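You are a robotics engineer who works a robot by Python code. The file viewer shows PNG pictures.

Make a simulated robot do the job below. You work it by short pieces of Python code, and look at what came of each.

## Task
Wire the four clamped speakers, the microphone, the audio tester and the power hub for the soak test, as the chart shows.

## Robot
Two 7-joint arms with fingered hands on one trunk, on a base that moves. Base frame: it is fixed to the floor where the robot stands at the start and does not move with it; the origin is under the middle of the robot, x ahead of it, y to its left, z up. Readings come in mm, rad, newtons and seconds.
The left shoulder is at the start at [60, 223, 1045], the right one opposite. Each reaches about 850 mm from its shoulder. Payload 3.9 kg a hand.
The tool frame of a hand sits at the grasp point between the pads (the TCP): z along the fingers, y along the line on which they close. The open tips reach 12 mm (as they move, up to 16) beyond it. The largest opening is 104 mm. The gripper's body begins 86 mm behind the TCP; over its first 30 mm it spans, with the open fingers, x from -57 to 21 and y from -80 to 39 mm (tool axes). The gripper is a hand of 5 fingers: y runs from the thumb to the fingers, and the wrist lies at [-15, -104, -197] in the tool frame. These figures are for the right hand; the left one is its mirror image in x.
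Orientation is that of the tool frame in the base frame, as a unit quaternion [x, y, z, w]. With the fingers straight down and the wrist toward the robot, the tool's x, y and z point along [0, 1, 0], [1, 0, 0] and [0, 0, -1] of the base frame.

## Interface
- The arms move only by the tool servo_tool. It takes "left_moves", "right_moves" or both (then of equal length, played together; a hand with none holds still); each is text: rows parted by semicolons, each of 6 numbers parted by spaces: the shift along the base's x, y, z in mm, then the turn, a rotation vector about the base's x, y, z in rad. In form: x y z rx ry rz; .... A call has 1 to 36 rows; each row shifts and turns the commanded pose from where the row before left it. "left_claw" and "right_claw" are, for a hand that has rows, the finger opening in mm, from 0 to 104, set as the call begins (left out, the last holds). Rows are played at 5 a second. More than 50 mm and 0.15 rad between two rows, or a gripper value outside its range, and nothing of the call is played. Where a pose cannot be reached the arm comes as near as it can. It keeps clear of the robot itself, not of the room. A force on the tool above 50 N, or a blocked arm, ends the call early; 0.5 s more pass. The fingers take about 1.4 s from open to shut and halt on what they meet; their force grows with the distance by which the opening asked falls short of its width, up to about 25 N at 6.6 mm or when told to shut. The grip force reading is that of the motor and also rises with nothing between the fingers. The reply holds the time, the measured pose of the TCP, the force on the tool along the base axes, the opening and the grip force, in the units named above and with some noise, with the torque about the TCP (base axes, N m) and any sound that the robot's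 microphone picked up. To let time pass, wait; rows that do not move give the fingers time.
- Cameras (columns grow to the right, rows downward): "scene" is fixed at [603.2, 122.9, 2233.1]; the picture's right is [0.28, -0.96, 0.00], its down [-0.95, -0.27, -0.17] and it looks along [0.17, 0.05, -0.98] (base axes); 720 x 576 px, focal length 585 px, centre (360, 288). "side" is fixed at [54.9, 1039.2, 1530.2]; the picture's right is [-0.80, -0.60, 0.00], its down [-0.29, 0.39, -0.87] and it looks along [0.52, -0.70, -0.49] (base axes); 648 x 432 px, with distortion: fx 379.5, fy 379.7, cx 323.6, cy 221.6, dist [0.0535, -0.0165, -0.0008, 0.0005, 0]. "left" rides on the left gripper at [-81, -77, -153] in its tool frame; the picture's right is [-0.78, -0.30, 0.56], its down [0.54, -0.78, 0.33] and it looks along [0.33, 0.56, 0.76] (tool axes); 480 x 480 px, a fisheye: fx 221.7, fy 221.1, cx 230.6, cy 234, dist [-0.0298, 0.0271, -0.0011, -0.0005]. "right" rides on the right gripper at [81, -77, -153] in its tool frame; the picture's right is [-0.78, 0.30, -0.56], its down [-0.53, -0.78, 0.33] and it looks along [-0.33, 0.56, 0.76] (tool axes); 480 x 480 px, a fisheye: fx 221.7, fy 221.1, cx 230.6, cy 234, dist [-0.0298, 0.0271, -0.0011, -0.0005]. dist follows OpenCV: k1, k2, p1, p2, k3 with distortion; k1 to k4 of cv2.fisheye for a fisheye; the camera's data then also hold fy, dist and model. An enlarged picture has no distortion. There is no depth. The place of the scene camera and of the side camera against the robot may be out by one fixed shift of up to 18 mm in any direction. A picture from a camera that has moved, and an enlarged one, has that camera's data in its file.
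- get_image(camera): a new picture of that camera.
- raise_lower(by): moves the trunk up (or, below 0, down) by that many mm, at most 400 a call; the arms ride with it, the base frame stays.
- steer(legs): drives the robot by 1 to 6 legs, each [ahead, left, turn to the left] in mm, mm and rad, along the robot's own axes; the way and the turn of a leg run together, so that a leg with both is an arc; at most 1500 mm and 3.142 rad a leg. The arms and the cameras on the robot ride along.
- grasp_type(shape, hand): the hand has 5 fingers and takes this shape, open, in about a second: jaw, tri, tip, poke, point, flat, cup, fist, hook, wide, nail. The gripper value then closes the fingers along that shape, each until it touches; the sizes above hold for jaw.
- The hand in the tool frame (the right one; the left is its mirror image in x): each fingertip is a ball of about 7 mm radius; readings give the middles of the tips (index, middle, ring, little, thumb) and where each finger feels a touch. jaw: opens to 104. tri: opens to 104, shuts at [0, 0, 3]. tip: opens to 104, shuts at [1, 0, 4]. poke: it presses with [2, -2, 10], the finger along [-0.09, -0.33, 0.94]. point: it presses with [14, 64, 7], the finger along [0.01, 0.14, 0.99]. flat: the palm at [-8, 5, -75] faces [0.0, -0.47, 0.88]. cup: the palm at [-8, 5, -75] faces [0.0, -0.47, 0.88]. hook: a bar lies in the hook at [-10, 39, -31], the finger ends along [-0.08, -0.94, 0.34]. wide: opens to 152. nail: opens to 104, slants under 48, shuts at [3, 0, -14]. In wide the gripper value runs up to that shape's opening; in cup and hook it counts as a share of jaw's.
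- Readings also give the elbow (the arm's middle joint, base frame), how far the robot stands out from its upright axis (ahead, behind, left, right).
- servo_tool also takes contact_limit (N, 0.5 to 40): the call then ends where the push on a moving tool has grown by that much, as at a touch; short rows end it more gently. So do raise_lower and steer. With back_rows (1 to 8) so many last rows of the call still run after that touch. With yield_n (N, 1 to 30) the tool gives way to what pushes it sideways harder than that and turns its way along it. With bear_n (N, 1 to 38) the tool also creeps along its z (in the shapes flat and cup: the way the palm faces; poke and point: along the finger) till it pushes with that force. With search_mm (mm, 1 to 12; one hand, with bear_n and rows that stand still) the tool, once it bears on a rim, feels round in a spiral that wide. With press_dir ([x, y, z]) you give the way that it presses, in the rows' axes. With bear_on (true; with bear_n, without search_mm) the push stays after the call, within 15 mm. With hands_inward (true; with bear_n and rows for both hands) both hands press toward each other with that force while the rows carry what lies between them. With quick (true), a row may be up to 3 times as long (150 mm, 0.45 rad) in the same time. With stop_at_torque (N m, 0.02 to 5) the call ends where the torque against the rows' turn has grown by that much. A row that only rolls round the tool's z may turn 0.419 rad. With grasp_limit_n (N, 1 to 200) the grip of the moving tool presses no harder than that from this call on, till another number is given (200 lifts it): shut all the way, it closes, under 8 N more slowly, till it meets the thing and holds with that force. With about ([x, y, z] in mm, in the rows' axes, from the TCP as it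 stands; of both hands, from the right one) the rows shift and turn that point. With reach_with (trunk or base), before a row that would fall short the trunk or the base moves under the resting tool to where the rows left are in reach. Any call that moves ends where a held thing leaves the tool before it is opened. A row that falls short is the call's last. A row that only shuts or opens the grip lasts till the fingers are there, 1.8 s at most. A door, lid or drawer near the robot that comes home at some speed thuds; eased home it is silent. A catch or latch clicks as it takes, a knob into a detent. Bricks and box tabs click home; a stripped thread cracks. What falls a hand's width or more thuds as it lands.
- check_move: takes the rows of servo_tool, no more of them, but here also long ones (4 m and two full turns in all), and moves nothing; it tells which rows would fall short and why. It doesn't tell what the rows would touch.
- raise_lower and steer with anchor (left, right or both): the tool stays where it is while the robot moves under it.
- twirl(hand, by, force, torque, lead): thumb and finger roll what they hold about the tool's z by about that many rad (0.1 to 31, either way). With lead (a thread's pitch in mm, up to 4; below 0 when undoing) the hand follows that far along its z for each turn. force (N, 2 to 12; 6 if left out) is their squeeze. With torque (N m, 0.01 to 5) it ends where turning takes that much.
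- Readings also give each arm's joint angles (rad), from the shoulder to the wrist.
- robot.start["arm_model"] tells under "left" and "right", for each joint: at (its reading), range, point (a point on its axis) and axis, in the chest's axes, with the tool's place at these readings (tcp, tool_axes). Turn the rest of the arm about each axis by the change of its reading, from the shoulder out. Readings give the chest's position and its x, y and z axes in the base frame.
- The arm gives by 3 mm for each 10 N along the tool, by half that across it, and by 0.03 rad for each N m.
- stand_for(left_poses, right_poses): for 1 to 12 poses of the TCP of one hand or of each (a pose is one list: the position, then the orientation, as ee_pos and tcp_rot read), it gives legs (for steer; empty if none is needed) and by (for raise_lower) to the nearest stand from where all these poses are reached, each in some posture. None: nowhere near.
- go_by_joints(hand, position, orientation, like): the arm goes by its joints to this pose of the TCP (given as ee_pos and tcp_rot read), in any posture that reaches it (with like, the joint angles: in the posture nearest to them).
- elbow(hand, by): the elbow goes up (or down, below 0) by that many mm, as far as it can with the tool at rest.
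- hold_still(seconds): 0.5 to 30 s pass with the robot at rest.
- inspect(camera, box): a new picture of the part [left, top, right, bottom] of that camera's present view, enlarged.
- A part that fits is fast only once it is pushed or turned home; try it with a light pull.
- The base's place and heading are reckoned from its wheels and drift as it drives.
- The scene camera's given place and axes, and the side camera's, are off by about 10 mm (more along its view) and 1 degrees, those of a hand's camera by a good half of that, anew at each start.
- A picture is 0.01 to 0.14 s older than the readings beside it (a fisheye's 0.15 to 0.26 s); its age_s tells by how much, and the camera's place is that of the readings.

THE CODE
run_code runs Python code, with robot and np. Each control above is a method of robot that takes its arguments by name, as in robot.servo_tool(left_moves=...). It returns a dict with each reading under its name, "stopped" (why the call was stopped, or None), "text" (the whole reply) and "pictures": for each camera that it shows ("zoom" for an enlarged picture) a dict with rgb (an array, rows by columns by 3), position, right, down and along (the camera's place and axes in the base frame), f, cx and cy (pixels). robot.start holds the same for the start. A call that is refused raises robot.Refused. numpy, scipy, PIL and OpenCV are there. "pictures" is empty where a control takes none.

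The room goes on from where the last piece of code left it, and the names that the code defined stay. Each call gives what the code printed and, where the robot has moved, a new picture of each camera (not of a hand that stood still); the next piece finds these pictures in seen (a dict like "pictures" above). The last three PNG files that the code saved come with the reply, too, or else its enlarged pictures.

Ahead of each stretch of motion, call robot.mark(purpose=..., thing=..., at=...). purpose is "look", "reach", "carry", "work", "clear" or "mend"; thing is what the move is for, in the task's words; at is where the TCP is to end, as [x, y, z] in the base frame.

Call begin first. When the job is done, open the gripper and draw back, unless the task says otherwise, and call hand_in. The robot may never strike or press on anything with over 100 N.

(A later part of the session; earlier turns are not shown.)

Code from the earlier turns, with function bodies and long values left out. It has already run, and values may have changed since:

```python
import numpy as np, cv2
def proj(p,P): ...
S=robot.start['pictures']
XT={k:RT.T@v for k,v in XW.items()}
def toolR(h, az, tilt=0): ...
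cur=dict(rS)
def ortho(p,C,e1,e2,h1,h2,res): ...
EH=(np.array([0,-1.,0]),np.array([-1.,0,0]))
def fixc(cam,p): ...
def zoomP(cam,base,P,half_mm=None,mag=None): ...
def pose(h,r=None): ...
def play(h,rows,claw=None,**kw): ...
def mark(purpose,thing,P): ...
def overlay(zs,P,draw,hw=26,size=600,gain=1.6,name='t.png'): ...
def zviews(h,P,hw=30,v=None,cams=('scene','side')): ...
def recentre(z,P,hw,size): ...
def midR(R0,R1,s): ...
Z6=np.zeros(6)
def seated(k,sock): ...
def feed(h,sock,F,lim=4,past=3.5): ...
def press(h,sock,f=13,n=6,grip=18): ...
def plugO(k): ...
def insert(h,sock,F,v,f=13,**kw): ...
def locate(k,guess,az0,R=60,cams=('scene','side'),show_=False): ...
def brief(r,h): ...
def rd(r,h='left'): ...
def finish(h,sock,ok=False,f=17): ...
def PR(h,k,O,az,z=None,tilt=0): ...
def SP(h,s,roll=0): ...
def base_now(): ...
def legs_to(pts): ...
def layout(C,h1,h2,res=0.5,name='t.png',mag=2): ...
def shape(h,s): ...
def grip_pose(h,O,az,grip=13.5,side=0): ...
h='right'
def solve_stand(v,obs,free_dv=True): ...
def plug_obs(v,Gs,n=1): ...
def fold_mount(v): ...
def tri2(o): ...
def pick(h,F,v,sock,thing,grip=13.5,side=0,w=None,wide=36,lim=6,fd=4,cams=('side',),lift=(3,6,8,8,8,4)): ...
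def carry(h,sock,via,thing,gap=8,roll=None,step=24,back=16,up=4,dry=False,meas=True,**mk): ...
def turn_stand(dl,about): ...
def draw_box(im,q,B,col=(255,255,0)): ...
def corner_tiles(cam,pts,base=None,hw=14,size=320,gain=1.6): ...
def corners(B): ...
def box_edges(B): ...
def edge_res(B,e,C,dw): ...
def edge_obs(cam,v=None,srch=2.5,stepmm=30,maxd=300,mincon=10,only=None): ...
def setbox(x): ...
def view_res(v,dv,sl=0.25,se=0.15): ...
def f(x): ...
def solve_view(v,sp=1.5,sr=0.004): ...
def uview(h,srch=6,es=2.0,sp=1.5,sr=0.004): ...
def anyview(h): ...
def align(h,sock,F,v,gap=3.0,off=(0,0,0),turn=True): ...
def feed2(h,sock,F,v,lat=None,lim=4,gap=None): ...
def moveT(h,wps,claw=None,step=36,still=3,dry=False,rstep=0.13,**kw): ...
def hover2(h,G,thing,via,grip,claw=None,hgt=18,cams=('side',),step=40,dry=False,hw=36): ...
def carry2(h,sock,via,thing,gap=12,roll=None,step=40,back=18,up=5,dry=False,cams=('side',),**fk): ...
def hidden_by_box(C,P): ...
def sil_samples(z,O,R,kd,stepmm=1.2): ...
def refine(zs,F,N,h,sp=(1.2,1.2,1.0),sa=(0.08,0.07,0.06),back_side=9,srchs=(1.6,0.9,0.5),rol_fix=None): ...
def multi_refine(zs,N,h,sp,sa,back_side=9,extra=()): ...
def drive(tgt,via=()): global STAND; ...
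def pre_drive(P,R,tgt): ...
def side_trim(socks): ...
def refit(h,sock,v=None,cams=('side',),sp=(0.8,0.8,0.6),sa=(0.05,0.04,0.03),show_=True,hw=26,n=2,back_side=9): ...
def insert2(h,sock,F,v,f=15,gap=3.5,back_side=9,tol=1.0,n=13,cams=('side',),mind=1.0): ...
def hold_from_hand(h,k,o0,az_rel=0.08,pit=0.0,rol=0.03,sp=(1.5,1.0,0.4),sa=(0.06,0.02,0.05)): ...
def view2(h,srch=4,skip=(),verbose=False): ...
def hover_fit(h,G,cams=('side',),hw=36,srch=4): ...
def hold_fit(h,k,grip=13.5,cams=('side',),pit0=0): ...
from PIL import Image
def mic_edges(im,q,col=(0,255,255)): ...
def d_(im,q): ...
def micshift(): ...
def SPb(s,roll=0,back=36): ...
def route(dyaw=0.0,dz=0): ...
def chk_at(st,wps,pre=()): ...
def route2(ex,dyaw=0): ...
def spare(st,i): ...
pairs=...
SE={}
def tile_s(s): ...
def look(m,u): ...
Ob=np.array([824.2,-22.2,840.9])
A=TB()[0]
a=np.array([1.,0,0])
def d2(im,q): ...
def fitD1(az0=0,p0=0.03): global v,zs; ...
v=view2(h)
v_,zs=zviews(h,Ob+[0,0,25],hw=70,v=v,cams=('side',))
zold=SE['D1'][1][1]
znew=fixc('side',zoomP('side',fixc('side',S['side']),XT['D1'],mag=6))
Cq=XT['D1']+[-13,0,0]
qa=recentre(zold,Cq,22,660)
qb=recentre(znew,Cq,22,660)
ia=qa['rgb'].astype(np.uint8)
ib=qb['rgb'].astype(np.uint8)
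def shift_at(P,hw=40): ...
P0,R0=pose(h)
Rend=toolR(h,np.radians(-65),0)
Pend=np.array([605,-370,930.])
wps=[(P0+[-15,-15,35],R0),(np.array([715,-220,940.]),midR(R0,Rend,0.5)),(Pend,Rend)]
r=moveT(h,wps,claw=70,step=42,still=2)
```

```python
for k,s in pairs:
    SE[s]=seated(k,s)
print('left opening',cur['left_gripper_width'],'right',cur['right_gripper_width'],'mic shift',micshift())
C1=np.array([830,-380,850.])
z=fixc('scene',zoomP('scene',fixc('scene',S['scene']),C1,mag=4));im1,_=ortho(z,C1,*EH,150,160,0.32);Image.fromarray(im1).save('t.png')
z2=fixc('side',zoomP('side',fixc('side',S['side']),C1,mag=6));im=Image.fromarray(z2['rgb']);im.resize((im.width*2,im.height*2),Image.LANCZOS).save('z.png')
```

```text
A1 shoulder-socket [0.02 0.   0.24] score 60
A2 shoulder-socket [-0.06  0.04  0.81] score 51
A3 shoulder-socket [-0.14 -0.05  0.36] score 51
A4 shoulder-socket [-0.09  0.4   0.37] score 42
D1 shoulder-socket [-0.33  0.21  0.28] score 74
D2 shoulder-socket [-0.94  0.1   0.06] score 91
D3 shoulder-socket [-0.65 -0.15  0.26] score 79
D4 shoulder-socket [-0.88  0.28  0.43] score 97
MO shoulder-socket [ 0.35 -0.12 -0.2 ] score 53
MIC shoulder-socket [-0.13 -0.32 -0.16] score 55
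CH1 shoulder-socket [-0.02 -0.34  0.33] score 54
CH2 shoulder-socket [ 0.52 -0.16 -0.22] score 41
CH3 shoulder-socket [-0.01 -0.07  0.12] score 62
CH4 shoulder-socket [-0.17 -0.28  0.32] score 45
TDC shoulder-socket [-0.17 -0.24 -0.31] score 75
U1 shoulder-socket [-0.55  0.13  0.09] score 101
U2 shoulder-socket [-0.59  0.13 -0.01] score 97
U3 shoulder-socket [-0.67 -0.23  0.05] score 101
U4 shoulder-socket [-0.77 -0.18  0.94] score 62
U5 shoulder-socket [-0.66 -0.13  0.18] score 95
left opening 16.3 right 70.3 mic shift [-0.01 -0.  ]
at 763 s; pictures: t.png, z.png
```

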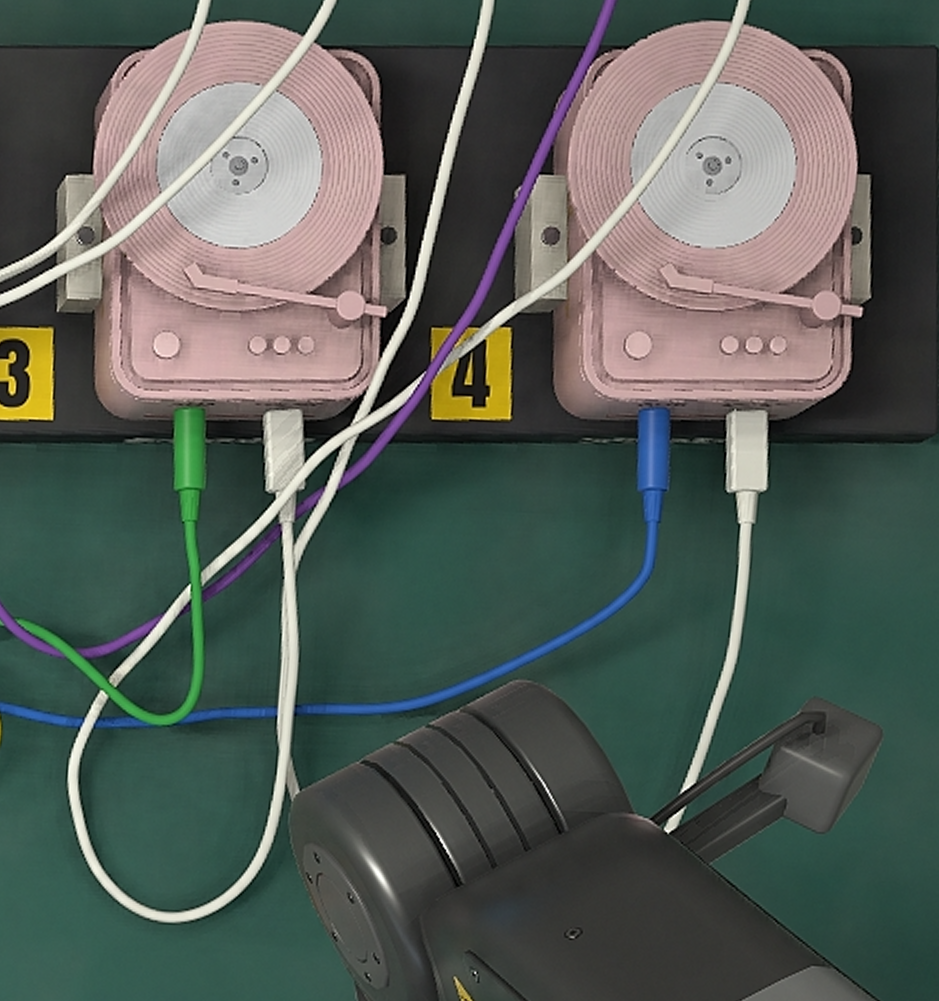

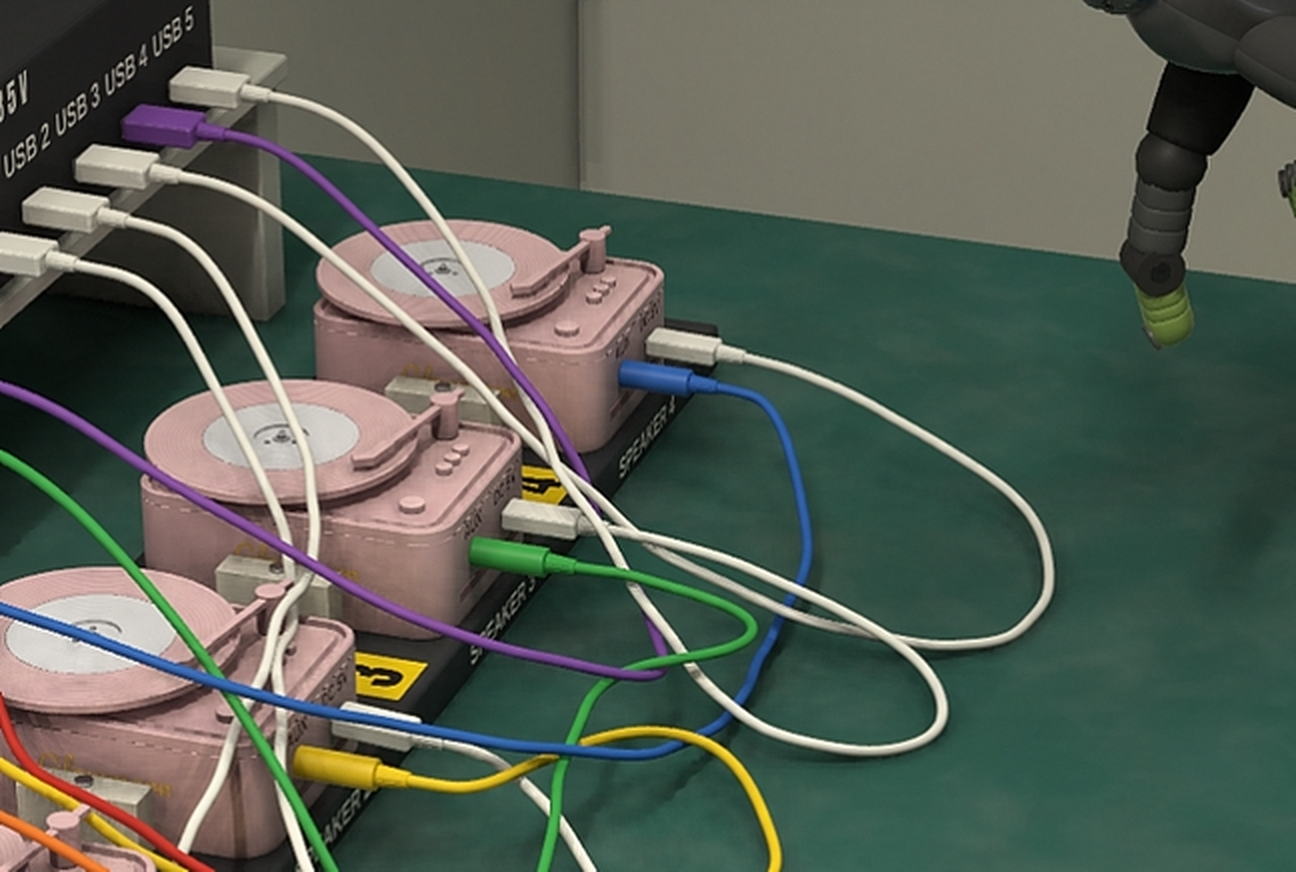

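Request:
hand_in()

```text
Handed in.
```

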